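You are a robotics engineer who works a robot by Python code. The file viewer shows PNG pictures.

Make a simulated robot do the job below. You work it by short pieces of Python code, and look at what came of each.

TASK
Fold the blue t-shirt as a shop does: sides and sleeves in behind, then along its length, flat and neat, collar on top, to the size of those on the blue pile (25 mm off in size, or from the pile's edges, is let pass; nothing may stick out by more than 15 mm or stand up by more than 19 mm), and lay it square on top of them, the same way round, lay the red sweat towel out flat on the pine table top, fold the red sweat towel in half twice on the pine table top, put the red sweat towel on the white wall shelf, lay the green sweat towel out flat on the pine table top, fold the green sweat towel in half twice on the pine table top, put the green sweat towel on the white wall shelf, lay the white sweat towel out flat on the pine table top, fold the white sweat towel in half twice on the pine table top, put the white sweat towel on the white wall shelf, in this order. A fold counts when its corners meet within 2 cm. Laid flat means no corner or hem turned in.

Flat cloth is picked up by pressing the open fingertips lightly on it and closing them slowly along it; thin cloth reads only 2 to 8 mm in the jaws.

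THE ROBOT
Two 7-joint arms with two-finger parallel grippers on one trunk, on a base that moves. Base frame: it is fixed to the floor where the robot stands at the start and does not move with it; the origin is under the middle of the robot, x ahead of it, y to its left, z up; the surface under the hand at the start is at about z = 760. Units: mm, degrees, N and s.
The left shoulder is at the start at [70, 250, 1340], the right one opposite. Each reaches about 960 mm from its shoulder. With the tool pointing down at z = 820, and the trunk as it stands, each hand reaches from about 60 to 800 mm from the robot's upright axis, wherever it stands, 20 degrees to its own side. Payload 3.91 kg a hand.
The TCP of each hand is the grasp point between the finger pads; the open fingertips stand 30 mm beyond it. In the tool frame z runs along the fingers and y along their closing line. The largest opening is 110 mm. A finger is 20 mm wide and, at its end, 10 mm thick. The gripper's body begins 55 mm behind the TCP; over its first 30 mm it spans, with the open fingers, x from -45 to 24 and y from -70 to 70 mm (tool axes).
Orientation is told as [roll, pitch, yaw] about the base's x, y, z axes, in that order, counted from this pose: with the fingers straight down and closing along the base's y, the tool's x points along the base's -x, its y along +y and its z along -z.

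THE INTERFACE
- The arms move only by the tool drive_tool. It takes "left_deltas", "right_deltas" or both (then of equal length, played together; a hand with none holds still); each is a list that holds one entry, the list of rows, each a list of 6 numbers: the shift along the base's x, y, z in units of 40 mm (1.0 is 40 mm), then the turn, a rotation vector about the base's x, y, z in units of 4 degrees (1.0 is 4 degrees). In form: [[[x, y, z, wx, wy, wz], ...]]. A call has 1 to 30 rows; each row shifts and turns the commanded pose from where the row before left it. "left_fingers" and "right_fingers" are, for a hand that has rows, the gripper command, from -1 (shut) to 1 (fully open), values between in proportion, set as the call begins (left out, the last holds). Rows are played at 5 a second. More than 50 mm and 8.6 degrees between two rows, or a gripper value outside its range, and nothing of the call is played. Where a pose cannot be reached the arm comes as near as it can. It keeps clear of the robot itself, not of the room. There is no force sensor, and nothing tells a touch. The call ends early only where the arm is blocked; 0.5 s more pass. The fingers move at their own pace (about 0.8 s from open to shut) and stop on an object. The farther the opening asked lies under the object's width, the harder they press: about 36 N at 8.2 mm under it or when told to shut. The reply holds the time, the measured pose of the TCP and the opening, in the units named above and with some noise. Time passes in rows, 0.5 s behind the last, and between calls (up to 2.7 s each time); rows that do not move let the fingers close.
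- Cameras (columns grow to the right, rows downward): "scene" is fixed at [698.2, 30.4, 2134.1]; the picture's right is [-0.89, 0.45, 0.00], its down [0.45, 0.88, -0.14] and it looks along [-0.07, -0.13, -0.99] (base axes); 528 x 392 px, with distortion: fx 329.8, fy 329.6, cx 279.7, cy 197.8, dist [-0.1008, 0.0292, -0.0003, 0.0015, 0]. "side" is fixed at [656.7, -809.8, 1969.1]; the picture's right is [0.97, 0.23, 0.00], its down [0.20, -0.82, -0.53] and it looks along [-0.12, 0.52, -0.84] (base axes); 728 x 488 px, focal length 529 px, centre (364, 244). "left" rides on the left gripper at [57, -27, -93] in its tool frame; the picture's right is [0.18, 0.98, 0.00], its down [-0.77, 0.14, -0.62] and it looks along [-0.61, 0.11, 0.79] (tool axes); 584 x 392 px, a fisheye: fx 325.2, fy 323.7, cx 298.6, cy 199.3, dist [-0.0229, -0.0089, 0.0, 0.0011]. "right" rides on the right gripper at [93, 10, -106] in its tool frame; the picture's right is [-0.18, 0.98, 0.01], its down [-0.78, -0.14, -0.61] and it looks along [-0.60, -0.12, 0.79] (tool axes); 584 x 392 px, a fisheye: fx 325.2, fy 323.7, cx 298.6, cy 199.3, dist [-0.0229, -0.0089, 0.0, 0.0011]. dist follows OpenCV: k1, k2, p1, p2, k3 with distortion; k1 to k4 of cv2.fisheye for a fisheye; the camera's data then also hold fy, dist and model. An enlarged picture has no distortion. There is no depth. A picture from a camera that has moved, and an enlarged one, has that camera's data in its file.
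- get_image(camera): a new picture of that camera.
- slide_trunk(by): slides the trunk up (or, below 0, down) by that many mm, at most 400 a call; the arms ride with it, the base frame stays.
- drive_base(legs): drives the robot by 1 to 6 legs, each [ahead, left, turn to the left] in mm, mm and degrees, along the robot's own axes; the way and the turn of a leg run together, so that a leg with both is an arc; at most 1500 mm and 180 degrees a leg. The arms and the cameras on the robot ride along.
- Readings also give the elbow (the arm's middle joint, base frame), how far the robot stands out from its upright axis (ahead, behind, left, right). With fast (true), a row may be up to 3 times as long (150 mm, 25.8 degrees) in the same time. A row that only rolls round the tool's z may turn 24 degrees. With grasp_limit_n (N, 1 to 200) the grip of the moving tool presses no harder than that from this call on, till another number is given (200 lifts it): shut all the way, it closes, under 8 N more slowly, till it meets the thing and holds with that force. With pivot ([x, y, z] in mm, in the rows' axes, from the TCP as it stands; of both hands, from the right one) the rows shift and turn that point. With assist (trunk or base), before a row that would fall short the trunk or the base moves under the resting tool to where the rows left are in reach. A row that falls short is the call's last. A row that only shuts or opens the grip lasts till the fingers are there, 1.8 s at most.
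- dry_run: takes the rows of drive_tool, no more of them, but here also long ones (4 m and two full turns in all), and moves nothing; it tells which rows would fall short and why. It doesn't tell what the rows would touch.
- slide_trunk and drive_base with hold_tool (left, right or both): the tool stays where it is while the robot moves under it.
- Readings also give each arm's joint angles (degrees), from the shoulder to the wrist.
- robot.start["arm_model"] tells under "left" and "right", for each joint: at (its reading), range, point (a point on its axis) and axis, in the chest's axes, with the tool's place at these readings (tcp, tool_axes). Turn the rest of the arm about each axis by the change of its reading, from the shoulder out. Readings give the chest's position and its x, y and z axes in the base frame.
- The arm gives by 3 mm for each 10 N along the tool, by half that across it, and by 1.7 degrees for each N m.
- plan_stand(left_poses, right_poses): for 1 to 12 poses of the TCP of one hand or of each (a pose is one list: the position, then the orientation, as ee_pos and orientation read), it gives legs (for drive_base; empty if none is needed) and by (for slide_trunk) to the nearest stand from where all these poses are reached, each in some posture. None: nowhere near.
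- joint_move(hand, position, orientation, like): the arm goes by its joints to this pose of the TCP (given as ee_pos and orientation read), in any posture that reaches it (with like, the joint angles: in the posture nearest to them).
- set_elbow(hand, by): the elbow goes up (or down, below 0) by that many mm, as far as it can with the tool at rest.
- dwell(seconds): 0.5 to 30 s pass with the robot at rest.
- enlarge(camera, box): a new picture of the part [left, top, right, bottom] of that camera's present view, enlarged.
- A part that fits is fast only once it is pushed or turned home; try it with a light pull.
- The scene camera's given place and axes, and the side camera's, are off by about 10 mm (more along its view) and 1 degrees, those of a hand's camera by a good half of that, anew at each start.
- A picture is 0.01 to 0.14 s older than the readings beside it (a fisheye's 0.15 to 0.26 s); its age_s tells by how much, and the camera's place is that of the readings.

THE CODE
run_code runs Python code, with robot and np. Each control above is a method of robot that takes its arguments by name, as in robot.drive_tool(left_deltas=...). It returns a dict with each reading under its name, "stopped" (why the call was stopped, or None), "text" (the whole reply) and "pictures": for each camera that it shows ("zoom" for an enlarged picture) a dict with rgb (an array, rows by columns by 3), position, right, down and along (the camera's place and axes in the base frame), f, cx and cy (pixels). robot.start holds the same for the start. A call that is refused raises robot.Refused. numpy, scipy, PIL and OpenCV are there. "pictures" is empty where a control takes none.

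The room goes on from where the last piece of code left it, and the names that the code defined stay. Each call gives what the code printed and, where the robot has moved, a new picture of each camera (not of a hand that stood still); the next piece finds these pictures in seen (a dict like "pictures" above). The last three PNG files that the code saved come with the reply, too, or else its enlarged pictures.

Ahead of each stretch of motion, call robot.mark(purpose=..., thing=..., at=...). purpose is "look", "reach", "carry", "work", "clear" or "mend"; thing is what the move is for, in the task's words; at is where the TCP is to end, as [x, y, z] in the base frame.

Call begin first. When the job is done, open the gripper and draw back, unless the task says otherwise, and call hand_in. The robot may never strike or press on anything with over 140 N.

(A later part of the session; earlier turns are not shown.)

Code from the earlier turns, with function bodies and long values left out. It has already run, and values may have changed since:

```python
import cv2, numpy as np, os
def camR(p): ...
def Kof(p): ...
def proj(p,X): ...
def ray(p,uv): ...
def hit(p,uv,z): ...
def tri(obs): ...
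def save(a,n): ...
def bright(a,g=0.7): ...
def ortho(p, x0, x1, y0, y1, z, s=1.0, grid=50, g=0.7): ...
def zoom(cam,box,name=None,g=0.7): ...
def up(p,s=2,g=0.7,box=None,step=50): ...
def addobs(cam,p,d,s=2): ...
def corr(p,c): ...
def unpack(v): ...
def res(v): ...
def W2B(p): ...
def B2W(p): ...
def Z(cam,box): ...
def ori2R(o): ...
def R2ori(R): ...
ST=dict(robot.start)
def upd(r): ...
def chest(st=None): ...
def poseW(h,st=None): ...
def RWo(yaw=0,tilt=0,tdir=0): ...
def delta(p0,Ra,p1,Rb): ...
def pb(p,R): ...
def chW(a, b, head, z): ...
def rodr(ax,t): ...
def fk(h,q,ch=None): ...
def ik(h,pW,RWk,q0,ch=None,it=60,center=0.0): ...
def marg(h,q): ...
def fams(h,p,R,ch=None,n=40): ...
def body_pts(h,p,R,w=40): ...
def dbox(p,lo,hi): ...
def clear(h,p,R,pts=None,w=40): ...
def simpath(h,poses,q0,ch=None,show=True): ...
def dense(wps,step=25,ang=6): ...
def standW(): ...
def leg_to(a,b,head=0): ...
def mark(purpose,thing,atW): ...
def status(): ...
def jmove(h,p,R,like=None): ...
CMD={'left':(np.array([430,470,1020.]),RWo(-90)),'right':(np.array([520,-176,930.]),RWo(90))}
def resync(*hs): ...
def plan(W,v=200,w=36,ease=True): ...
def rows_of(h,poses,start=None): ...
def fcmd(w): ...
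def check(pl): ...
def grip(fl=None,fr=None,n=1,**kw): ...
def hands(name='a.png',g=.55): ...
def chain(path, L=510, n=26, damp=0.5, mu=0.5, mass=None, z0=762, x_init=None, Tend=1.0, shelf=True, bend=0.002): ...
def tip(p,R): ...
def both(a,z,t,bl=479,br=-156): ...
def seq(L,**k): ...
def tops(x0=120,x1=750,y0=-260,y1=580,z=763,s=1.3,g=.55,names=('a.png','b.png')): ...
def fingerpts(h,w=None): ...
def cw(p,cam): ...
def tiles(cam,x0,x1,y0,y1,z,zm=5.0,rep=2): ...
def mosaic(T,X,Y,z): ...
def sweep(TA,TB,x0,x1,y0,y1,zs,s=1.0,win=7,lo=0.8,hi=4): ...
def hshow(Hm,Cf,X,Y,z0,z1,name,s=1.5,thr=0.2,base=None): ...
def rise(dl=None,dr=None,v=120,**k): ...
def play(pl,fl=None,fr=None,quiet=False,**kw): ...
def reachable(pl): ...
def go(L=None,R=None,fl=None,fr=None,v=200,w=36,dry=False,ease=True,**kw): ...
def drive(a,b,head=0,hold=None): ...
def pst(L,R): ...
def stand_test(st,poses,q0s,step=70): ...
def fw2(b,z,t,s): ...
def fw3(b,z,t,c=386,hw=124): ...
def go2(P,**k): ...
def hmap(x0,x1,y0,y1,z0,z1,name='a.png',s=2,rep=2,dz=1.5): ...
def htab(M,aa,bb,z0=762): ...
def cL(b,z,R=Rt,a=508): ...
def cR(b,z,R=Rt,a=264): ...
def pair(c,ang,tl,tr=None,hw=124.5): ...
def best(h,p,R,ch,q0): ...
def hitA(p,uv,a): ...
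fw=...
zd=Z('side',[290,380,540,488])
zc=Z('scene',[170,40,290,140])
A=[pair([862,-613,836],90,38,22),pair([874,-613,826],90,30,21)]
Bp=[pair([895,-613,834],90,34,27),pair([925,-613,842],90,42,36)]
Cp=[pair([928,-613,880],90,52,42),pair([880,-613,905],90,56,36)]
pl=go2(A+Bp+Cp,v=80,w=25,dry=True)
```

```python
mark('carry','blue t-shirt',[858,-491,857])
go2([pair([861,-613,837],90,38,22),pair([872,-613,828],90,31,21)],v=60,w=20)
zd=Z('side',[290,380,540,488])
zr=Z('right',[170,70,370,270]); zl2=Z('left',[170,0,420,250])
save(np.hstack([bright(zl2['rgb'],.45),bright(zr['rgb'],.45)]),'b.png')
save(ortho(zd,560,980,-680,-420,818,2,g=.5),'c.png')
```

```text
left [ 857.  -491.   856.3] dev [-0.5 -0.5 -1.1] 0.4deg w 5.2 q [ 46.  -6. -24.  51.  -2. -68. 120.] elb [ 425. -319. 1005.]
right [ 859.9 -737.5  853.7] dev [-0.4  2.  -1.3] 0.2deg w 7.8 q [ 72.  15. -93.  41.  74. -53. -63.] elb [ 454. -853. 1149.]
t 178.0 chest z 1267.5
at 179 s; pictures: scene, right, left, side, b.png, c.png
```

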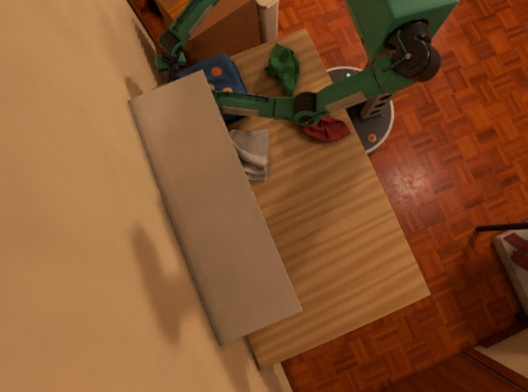

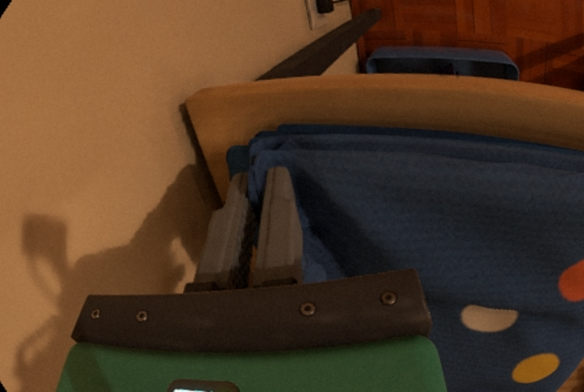

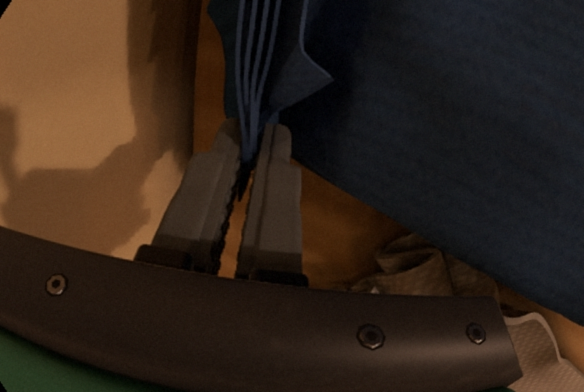

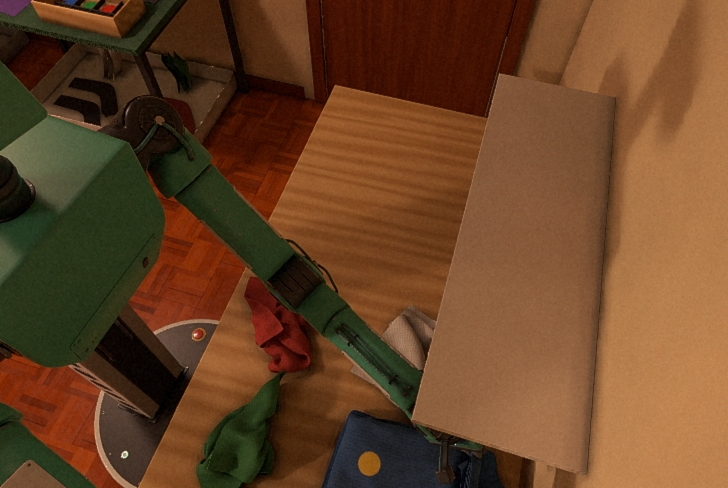

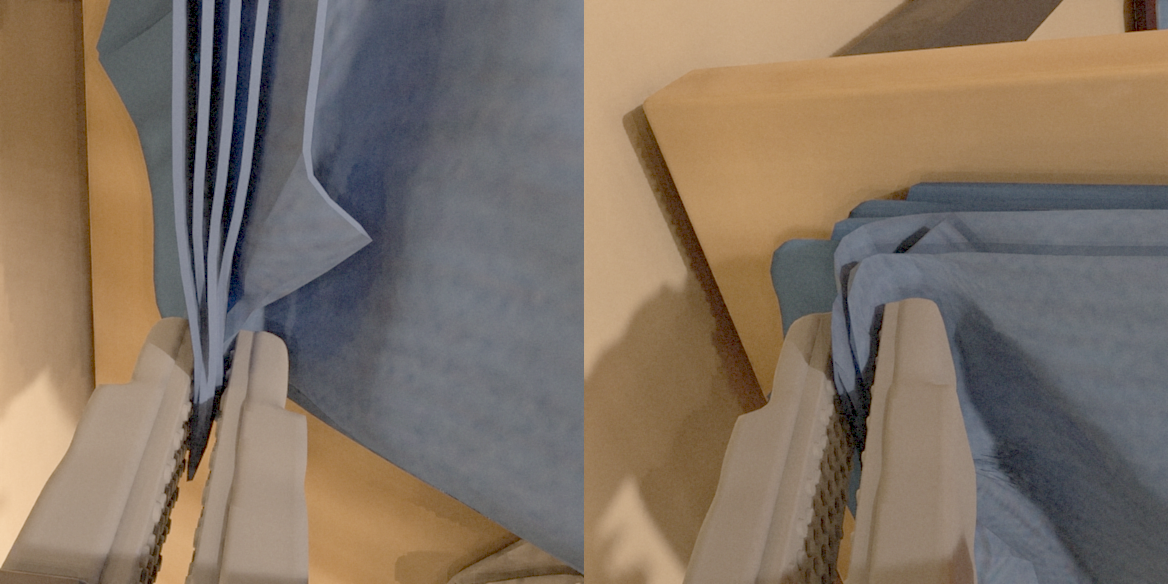

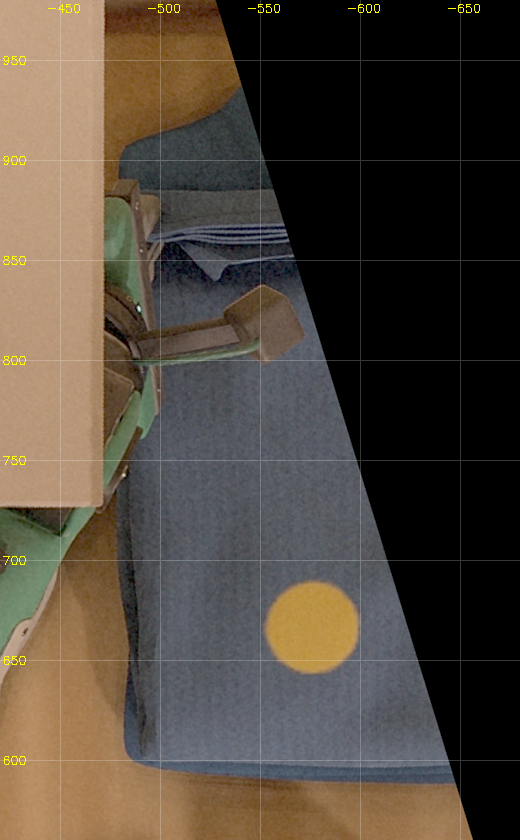

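```python
mark('clear','blue t-shirt',[890,-491,885])
grip(22,24,n=1,grasp_limit_n=34)
go2([pair([890,-613,837],90,35,25),pair([912,-613,858],90,46,32)],v=60,w=22)
zd=Z('side',[290,380,540,488])
zr=Z('right',[150,70,450,370]); zl2=Z('left',[150,0,450,300])
save(np.hstack([bright(zl2['rgb'],.45),bright(zr['rgb'],.45)]),'b.png')
save(ortho(zd,560,980,-680,-420,818,2,g=.5),'c.png')
```

```text
left [ 857.7 -488.8  855.8] dev [ 0.1  1.7 -1.6] 0.4deg w 22.2 q [ 46.  -6. -24.  51.  -2. -68. 120.] elb [ 426. -317. 1005.]
right [ 860.7 -738.2  854.5] dev [ 0.5  1.3 -0.5] 0.4deg w 23.8 q [ 72.  15. -93.  41.  74. -53. -64.] elb [ 454. -853. 1149.]
t 184.5 chest z 1267.5
left [ 891.3 -488.9  881.3] dev [-0.1  1.6 -1.2] 0.4deg w 22.2 q [ 46.  -5. -28.  52.  -9. -56. 127.] elb [ 425. -308. 1002.]
right [ 895.6 -738.   881.4] dev [ 0.5  1.5 -1. ] 0.5deg w 23.8 q [ 74.  15. -95.  41.  70. -44. -58.] elb [ 457. -854. 1160.]
t 186.3 chest z 1267.0
at 187 s; pictures: scene, right, left, side, b.png, c.png
```

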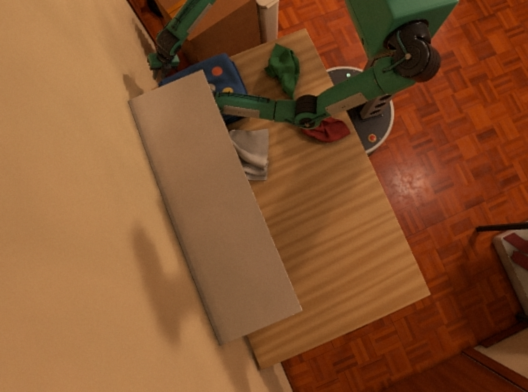

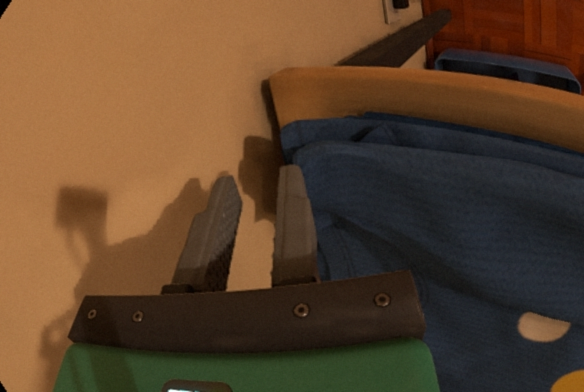

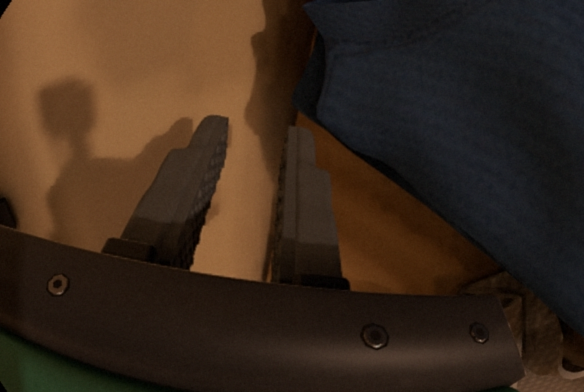

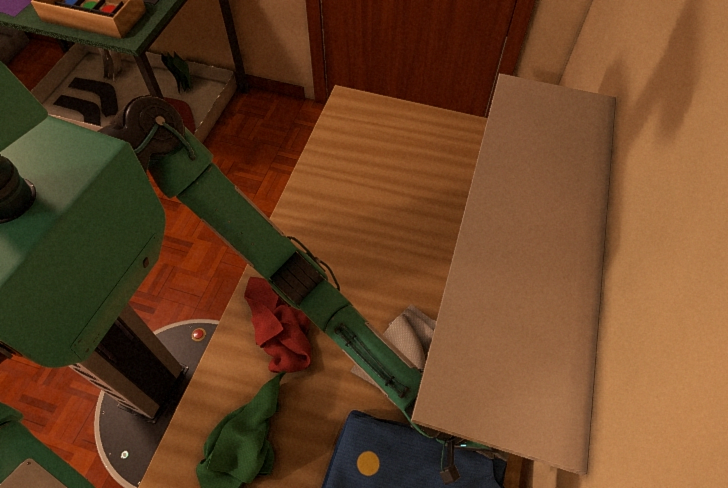

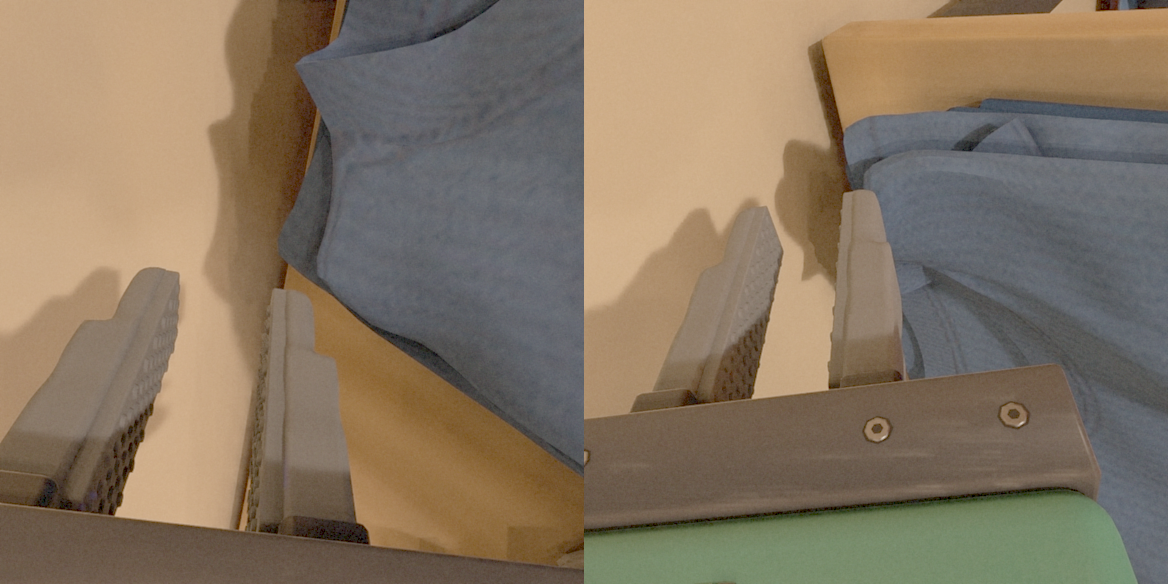

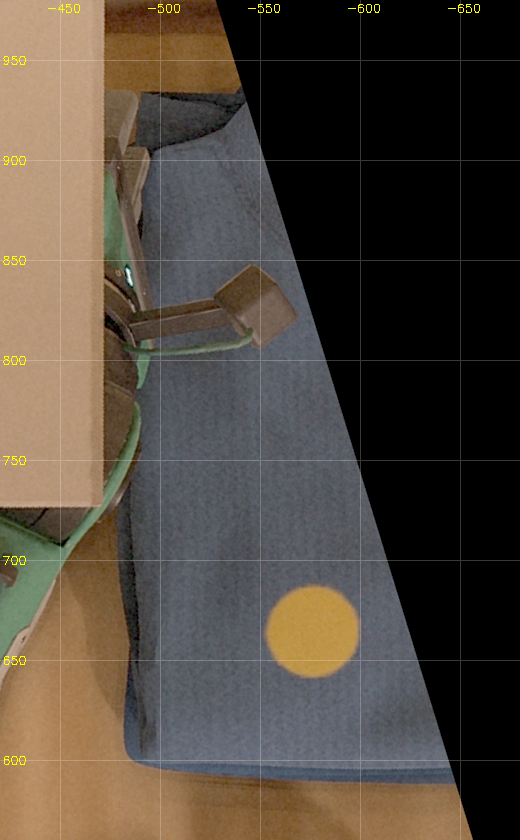

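```python
zl=Z('left',[250,0,430,180]); zr=Z('right',[250,80,450,280]); zd=Z('side',[440,430,530,488])
save(bright(zl['rgb'],.42),'a.png'); save(bright(zr['rgb'],.42),'b.png'); save(bright(zd['rgb'],.42),'c.png')
print(zl['position'],zr['position'])
```

```text
[ 828.4 -552.2  930.8] [ 808.2 -829.2  954.6]
at 187 s; pictures: a.png, b.png, c.png
```

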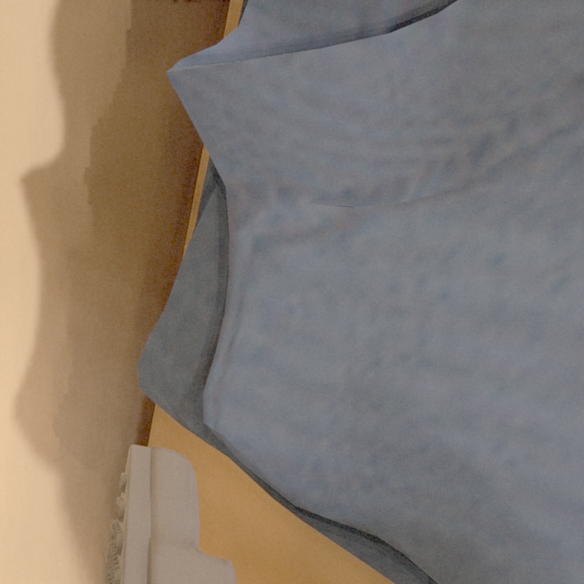

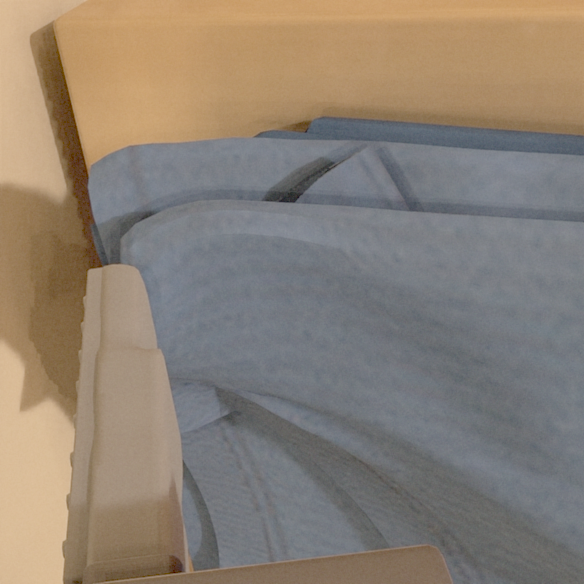

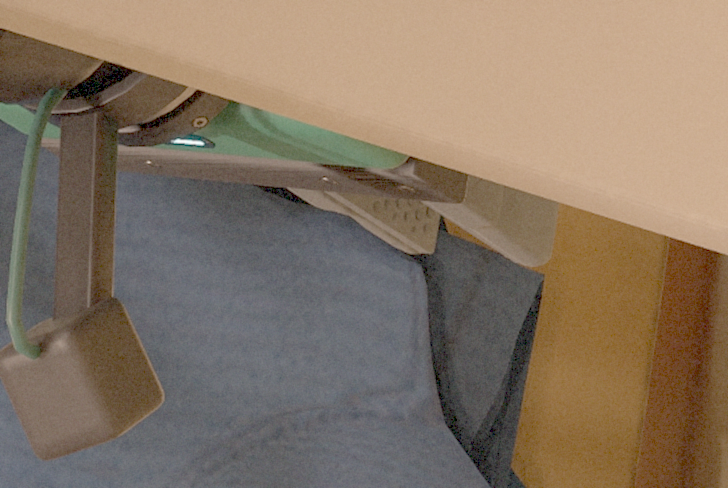

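```python
print('L shoulder',tri([(zl,(205,425)),(zd,(420,262))]))
print('collar base',tri([(zl,(228,188)),(zd,(443,420))]))
print('L hem',tri([(zl,(140,385)),(zd,(543,275))]))
for z in (810,820,830,840): print(z,'collar tip L',hit(zl,(168,72),z),'R sh',hit(zr,(122,238),z),'R hem',hit(zr,(90,175),z), 'R hem side',hit(zr,(400,150),z),'R top side',hit(zr,(400,208),z))
print('pile corner',hit(zr,(310,120),770),hit(zr,(310,120),780),hit(zr,(258,135),790))
```

```text
L shoulder (array([ 901.5, -501.1,  835.3]), [array([0.1, 5.4]), array([0.8, 3.5])])
collar base (array([ 914.3, -532.6,  826.7]), [array([ 1.1, -3.2]), array([ 0.4, -1.8])])
L hem (array([ 935.2, -490.6,  815. ]), [array([-0.1,  5.4]), array([0.7, 4.4])])
810 collar tip L [ 946.6 -542.2  810. ] R sh [ 925.1 -724.9  810. ] R hem [ 930.5 -742.   810. ] R hem side [ 854.6 -755.   810. ] R top side [ 854.5 -742.6  810. ]
820 collar tip L [ 936.8 -543.   820. ] R sh [ 917.  -732.1  820. ] R hem [ 922.1 -748.   820. ] R hem side [ 851.4 -760.1  820. ] R top side [ 851.3 -748.6  820. ]
830 collar tip L [ 927.  -543.9  830. ] R sh [ 908.9 -739.3  830. ] R hem [ 913.6 -754.1  830. ] R hem side [ 848.2 -765.3  830. ] R top side [ 848.1 -754.6  830. ]
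840 collar tip L [ 917.2 -544.7  840. ] R sh [ 900.8 -746.5  840. ] R hem [ 905.2 -760.1  840. ] R hem side [ 845.  -770.4  840. ] R top side [ 844.9 -760.6  840. ]
pile corner [ 890.1 -740.7  770. ] [ 885.6 -745.5  780. ] [ 894.4 -745.7  790. ]
at 187 s; pictures: none, as the robot has not moved
```

```python
def TL(a,b,z,t,yaw=90,tdir=180): return tip([a+1,b-2,z+3.7],RWo(yaw,t,tdir))
def TR(a,b,z,t,yaw=90,tdir=180): return tip([a-1,b-2,z-1],RWo(yaw,t,tdir))
mark('mend','blue t-shirt',[866,-512,850])
go(L=[TL(880,-510,853,40),TL(866,-514,840,33),TL(866,-514,822,31)],R=[TR(882,-728,856,26),TR(868,-724,842,22),TR(868,-724,822,21)],fl=0,fr=0,v=70,w=25)
zl0=Z('left',[200,0,440,240]); zr0=Z('right',[200,80,440,320]); zd0=Z('side',[290,380,540,488])
go(L=[TL(881,-512,822,32)],R=[TR(876,-724,822,22)],v=30,w=25)
zl=Z('left',[200,0,440,240]); zr=Z('right',[200,80,440,320]); zd=Z('side',[290,380,540,488])
save(np.vstack([np.hstack([bright(a['rgb'],.42),bright(b['rgb'],.42)]) for a,b in((zl0,zr0),(zl,zr))]),'a.png')
save(np.hstack([ortho(z,560,980,-620,-440,818,2,g=.5) for z in(zd0,zd)]),'c.png')
```

```text
left [ 851.2 -513.9  850.1] dev [-0.3  2.1 -1.3] 0.3deg w 0.0 q [ 46.  -9. -25.  49.  -3. -67. 122.] elb [ 425. -333. 1009.]
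right [ 856.9 -725.2  848.9] dev [ 0.6  0.8 -0.1] 0.2deg w 0.0 q [ 72.  14. -94.  42.  74. -53. -61.] elb [ 455. -849. 1147.]
t 188.4 chest z 1267.1
left [ 865.9 -512.3  849.2] dev [-0.2  1.7 -1.9] 0.4deg w 0.0 q [ 48.  -9. -25.  44.  -4. -64. 122.] elb [ 433. -336. 1020.]
right [ 864.  -724.1  848.2] dev [ 0.3  1.9 -0.6] 0.5deg w 0.0 q [ 72.  13. -94.  40.  73. -52. -62.] elb [ 458. -841. 1146.]
t 189.6 chest z 1267.0
at 190 s; pictures: scene, right, left, side, a.png, c.png
```

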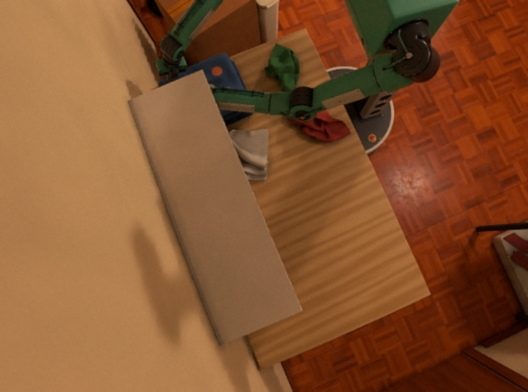

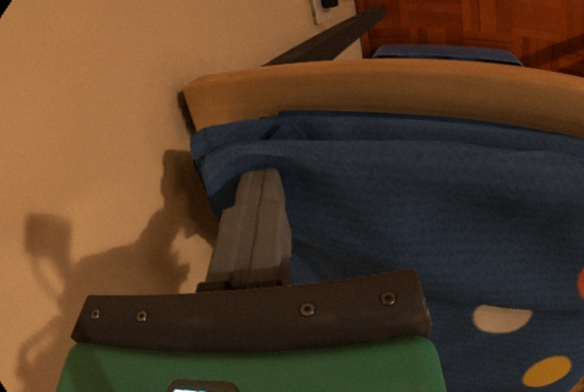

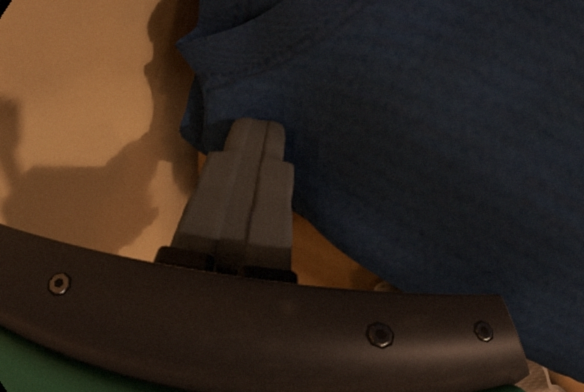

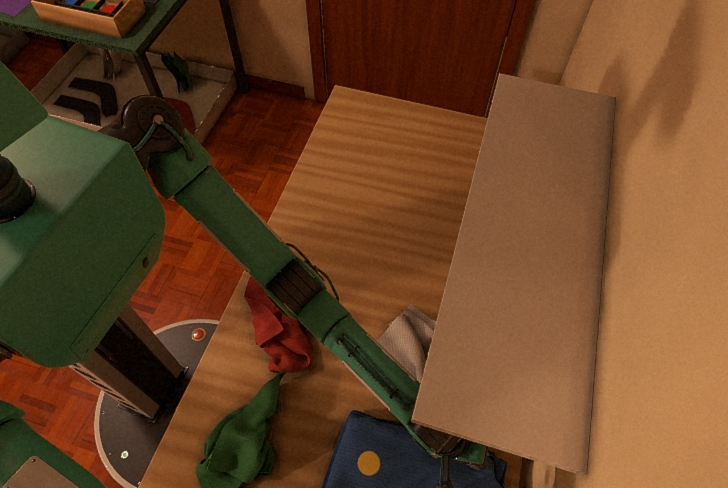

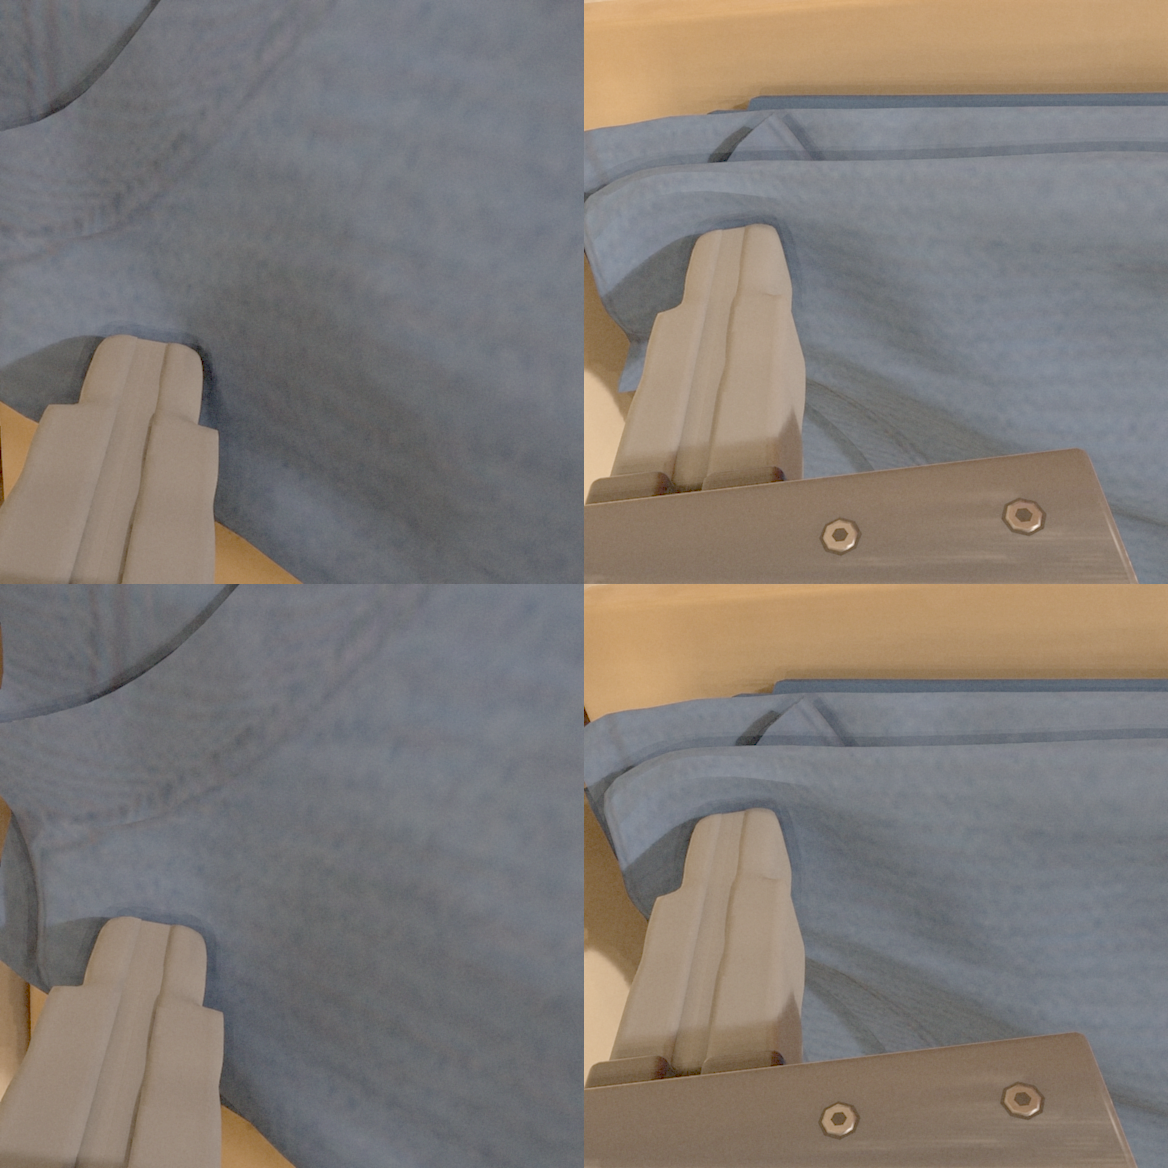

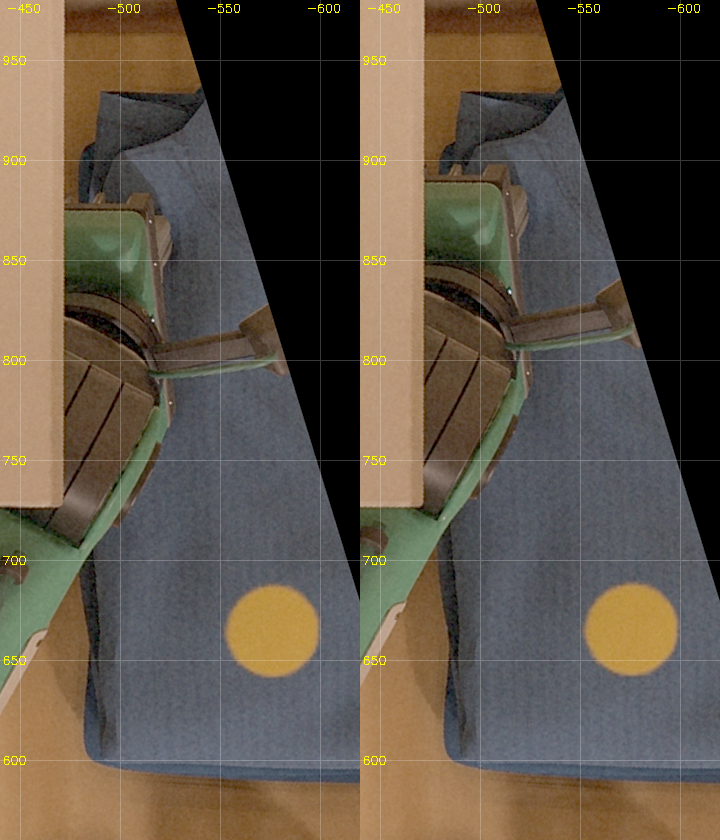

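```python
status()
mark('mend','blue t-shirt',[866,-512,841])
go(L=[TL(881,-512,814,32)],R=[TR(876,-724,814,22)],v=25,w=25)
```

```text
left [ 865.9 -512.3  849.2] ori [-31.9   0.4  90.1] w 0.0 q [ 48.5  -8.9 -24.8  44.4  -3.5 -64.  122.4] elb [ 433.1 -336.2 1020.1]
right [ 864.  -724.1  848.2] ori [-21.8   0.4  90.3] w 0.0 q [ 72.2  13.  -93.5  39.5  73.4 -52.  -62.2] elb [ 457.5 -840.8 1146. ]
stand [  40.7 -483.5   -5. ] chest z 1267.0 t 189.6 stopped None
left [ 865.6 -512.1  842.9] dev [-0.5  1.9 -0.2] 0.4deg w 0.0 q [ 48.  -9. -25.  43.  -4. -63. 123.] elb [ 433. -337. 1020.]
right [ 864.1 -725.   840.5] dev [ 0.3  1.  -0.3] 0.5deg w 0.0 q [ 72.  12. -93.  38.  73. -51. -63.] elb [ 457. -836. 1141.]
t 190.5 chest z 1267.1
at 191 s; pictures: scene, right, left, side
```

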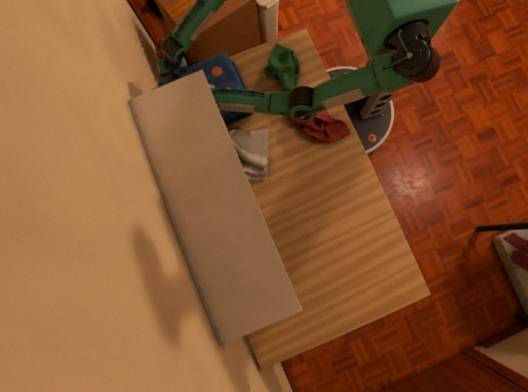

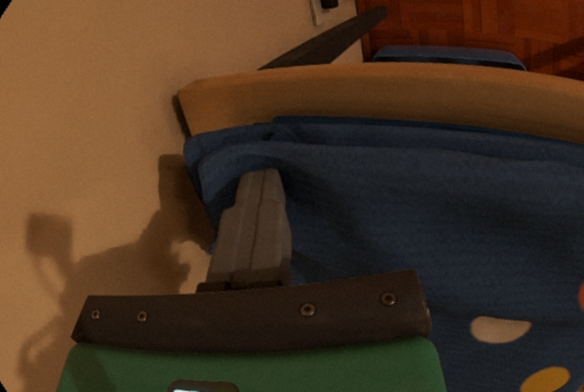

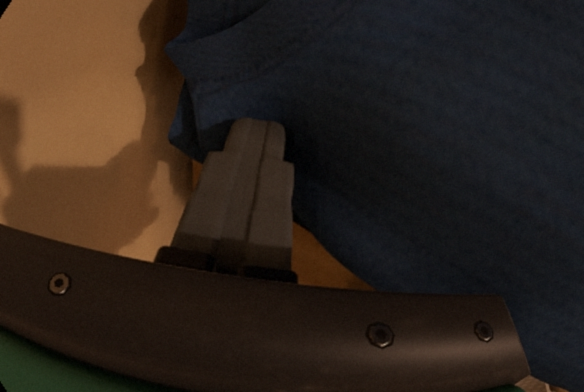

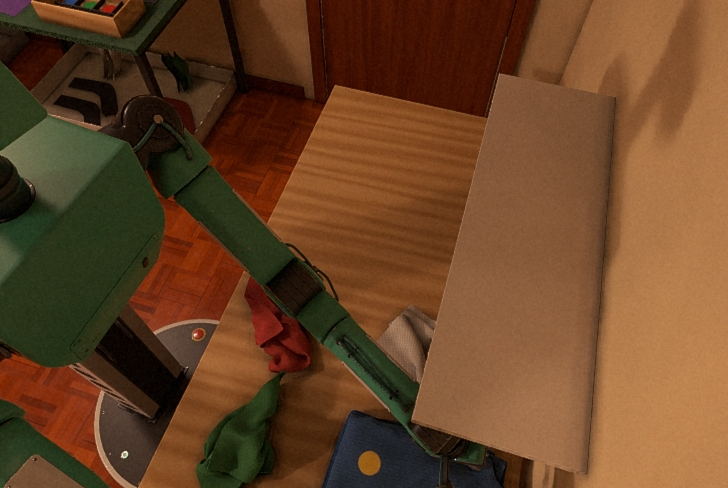

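```python
zd0=Z('side',[290,380,540,488]); zl0=Z('left',[150,0,390,240]); zr0=Z('right',[160,80,400,320])
go(L=[TL(893,-511,814,33)],R=[TR(878,-724,811.5,22),TR(884,-724,811.5,23)],v=25,w=25)
zl=Z('left',[150,0,390,240]); zr=Z('right',[160,80,400,320]); zd=Z('side',[290,380,540,488])
save(np.vstack([np.hstack([bright(a['rgb'],.42),bright(b['rgb'],.42)]) for a,b in((zl0,zr0),(zl,zr))]),'a.png')
save(np.hstack([ortho(z,560,980,-620,-440,818,2,g=.5) for z in(zd0,zd)]),'c.png')
```

```text
Traceback (most recent call last):
  File "code106", line 2, in <module>
    go(L=[TL(893,-511,814,33)],R=[TR(878,-724,811.5,22),TR(884,-724,811.5,23)],v=25,w=25)
    ~~^^^^^^^^^^^^^^^^^^^^^^^^^^^^^^^^^^^^^^^^^^^^^^^^^^^^^^^^^^^^^^^^^^^^^^^^^^^^^^^^^^^
  File "code57", line 19, in go
    pl=plan(W,v,w,ease)
  File "code17", line 23, in plan
    Rs=Slerp(T,Rot.from_matrix([R for _,R in P[h]]))(ts).as_matrix()
       ~~~~~^^^^^^^^^^^^^^^^^^^^^^^^^^^^^^^^^^^^^^^^
ValueError: Expected number of rotations to be equal to number of timestamps given, got 3 rotations and 2 timestamps.
at 191 s; pictures: 397_zoom.png, 398_zoom.png, 399_zoom.png
```

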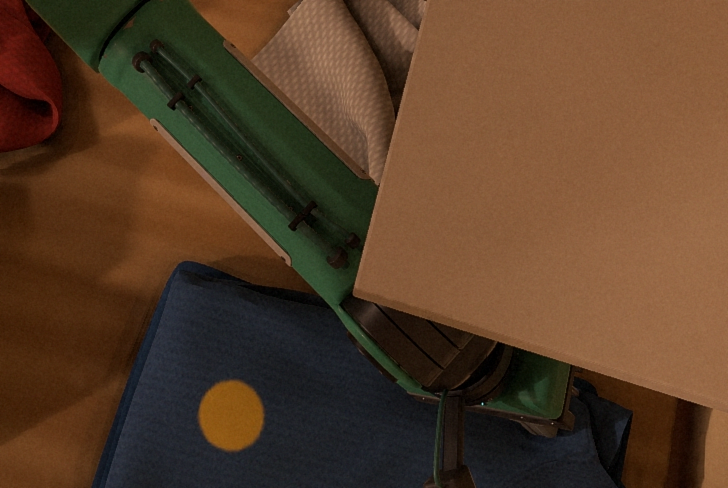

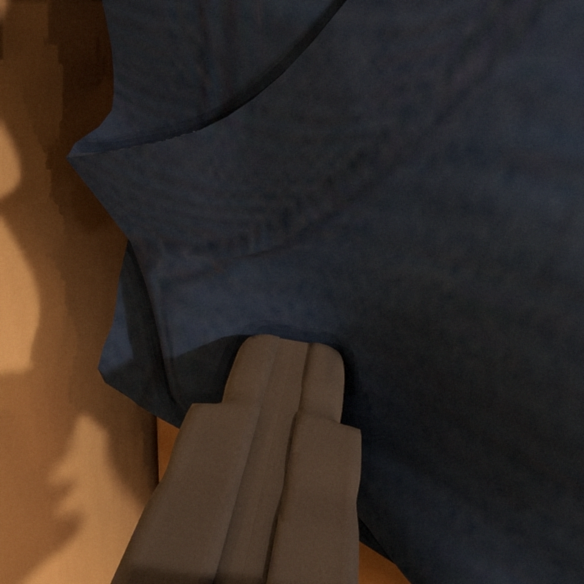

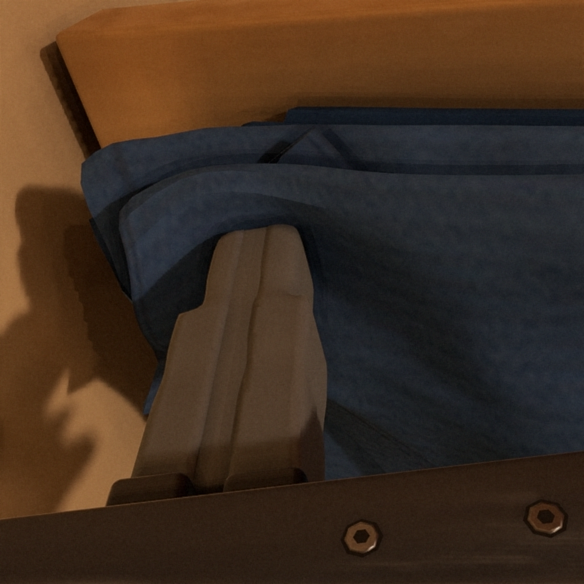

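```python
go(L=[TL(885,-512,813.5,32),TL(893,-511,813.5,33)],R=[TR(878,-724,811.5,22),TR(884,-724,811.5,23)],v=25,w=25)
zl=Z('left',[150,0,390,240]); zr=Z('right',[160,80,400,320]); zd=Z('side',[290,380,540,488])
save(np.vstack([np.hstack([bright(a['rgb'],.42),bright(b['rgb'],.42)]) for a,b in((zl0,zr0),(zl,zr))]),'a.png')
save(np.hstack([ortho(z,560,980,-620,-440,818,2,g=.5) for z in(zd0,zd)]),'c.png')
```

```text
left [ 877.2 -512.3  841.8] dev [-0.5  0.7 -0.6] 0.3deg w 0.0 q [ 51. -10. -25.  39.  -4. -60. 123.] elb [ 441. -342. 1032.]
right [ 872.  -724.9  838.2] dev [0.7 1.1 0.1] 0.5deg w 0.0 q [ 71.  11. -92.  34.  74. -50. -65.] elb [ 458. -824. 1138.]
t 191.9 chest z 1267.1
at 192 s; pictures: scene, right, left, side, a.png, c.png
```

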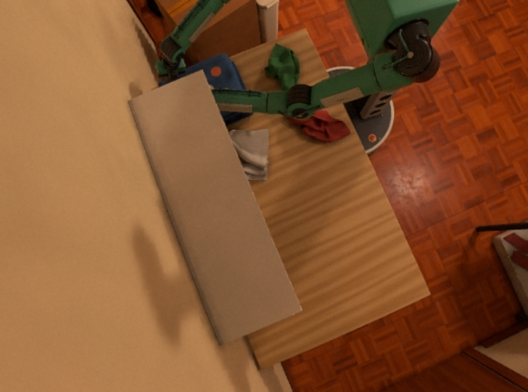

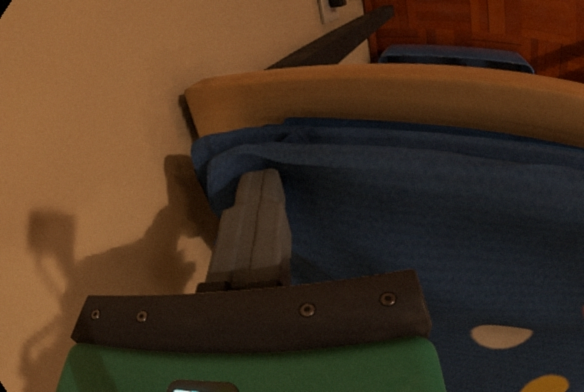

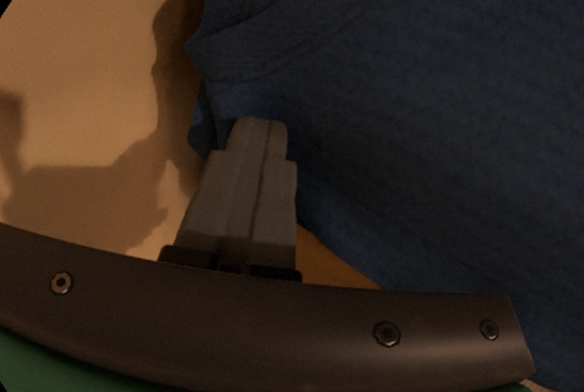

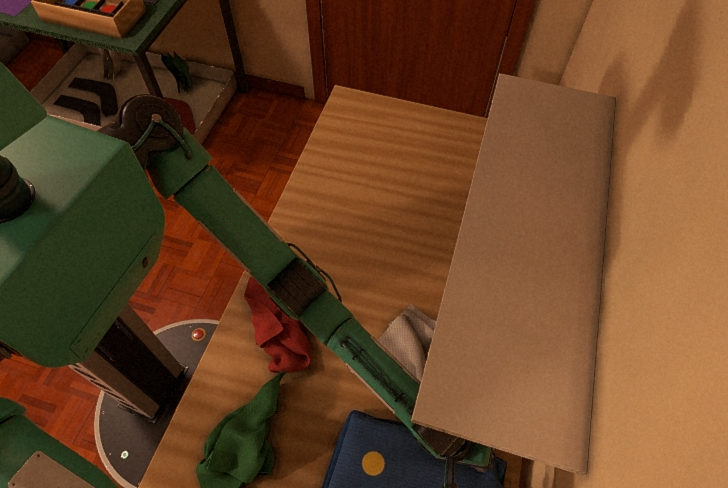

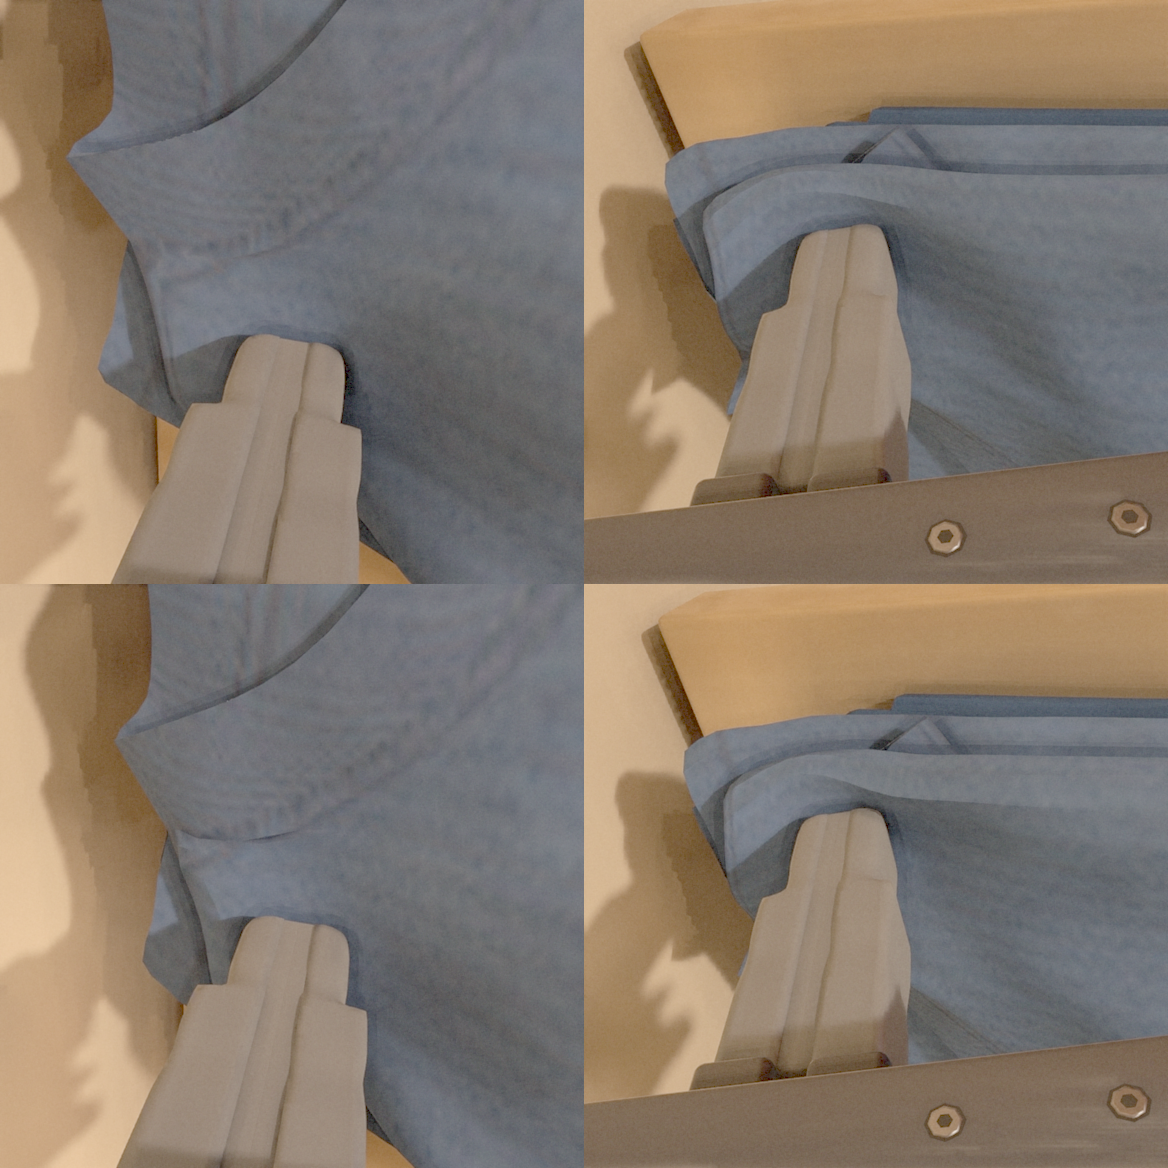

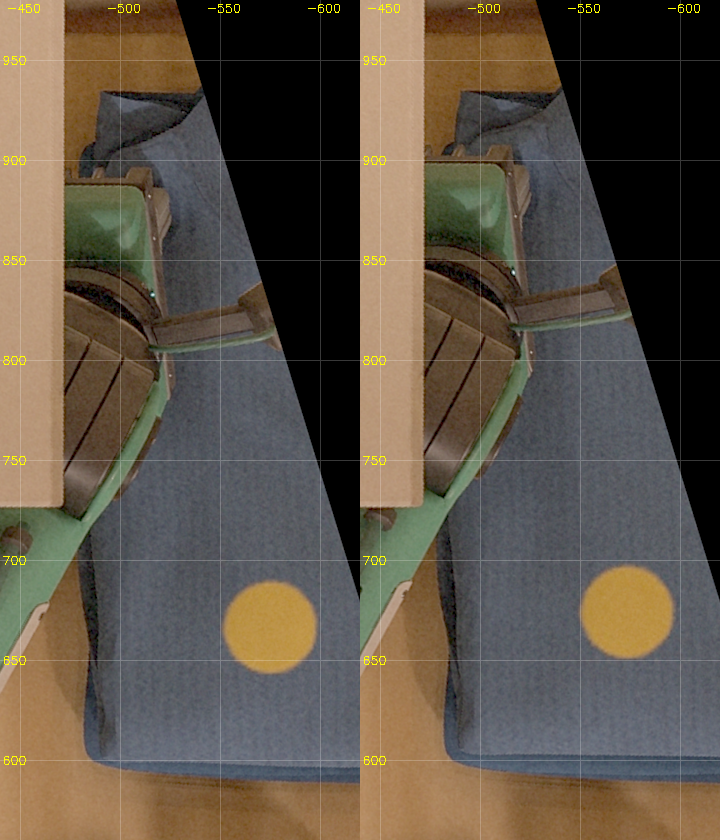

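```python
mark('mend','blue t-shirt',[853,-505,888])
Lw=[TL(890,-511,835,36),TL(880,-507,858,42,yaw=50),TL(872,-503,862,42,yaw=0)]
Rw=[TR(883,-724,835,24),TR(880,-734,858,25,yaw=50),TR(878,-742,862,25,yaw=0)]
pl=go(L=Lw,R=Rw,v=90,w=45,dry=True)
```

```text
left err 0 margin 16 clear shelf/wall/table [ 6.9 74.2 85.9] q end [ 63.5   9.6 -79.4  58.8  26.  -59.8  67.2] elbow [ 495.3 -221.9 1092.8]
right err 0 margin 33 clear shelf/wall/table [135.5  72.6  90.7] q end [ 66.4  17.1 -71.4  46.5  55.4 -59.5  25.9] elbow [ 438.9 -865.9 1117.9]
rows 14 dry: every row is in reach
at 192 s; pictures: scene, side
```

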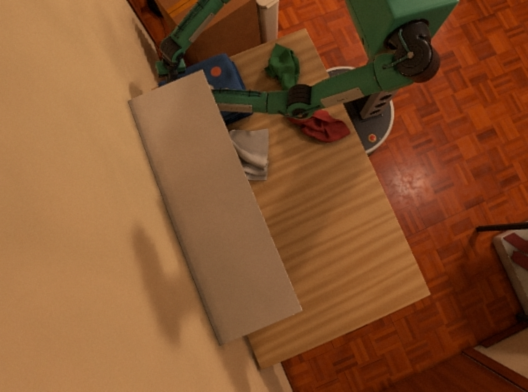

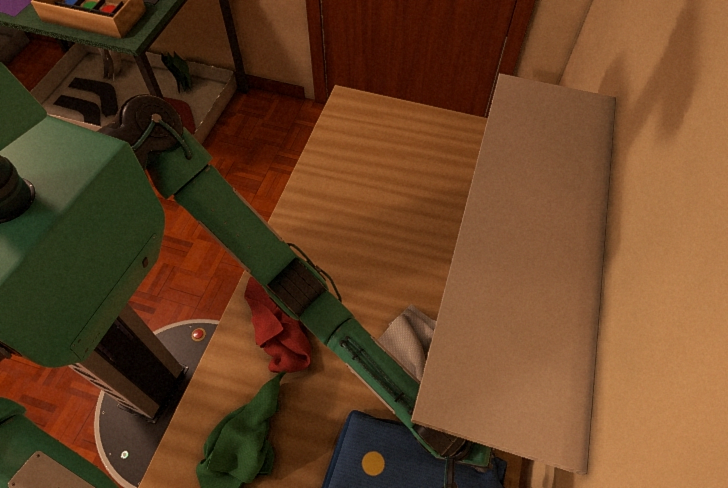

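```python
Lw=[TL(890,-511,835,39),TL(878,-507,858,48,yaw=50),TL(868,-503,862,48,yaw=0)]
go(L=Lw,R=Rw,v=90,w=45,fl=40,fr=40)
print(simpath('left',[CMD['left']],ST['left_joint angles'])[0][4])
zl=Z('left',[100,0,500,300]); zr=Z('right',[100,40,500,340]); zd=Z('side',[290,380,540,488])
save(np.hstack([bright(zl['rgb'],.42),bright(zr['rgb'],.42)]),'a.png')
save(np.hstack([ortho(zl,800,980,-640,-440,825,3,g=.42,grid=20),ortho(zr,800,980,-800,-600,825,3,g=.42,grid=20)]),'b.png')
print(zl['position'],zr['position'])
```

```text
left [ 847.2 -502.8  883.7] dev [ 0.5  2.2 -2.1] 0.3deg w 40.0 q [ 50.   7. -57.  64.   4. -62.  58.] elb [ 446. -232. 1017.]
right [ 864.2 -742.5  887. ] dev [-0.1  1.5 -1.2] 0.2deg w 40.0 q [ 73.  19. -88.  49.  67. -54.  31.] elb [ 447. -878. 1153.]
t 195.3 chest z 1266.8
left err 0 margin 31 clear shelf/wall/table [ 28.7 116.3 120.6] q end [ 51.8   7.5 -60.6  62.8   5.8 -61.5  60.8] elbow [ 457.1 -230.4 1027.1]
(np.float64(28.680295075373934), np.float64(116.30869393641149), np.float64(120.64380952992815))
[ 747.8 -502.5  890.8] [ 736.6 -706.7  947. ]
at 195 s; pictures: scene, right, left, side, a.png, b.png
```

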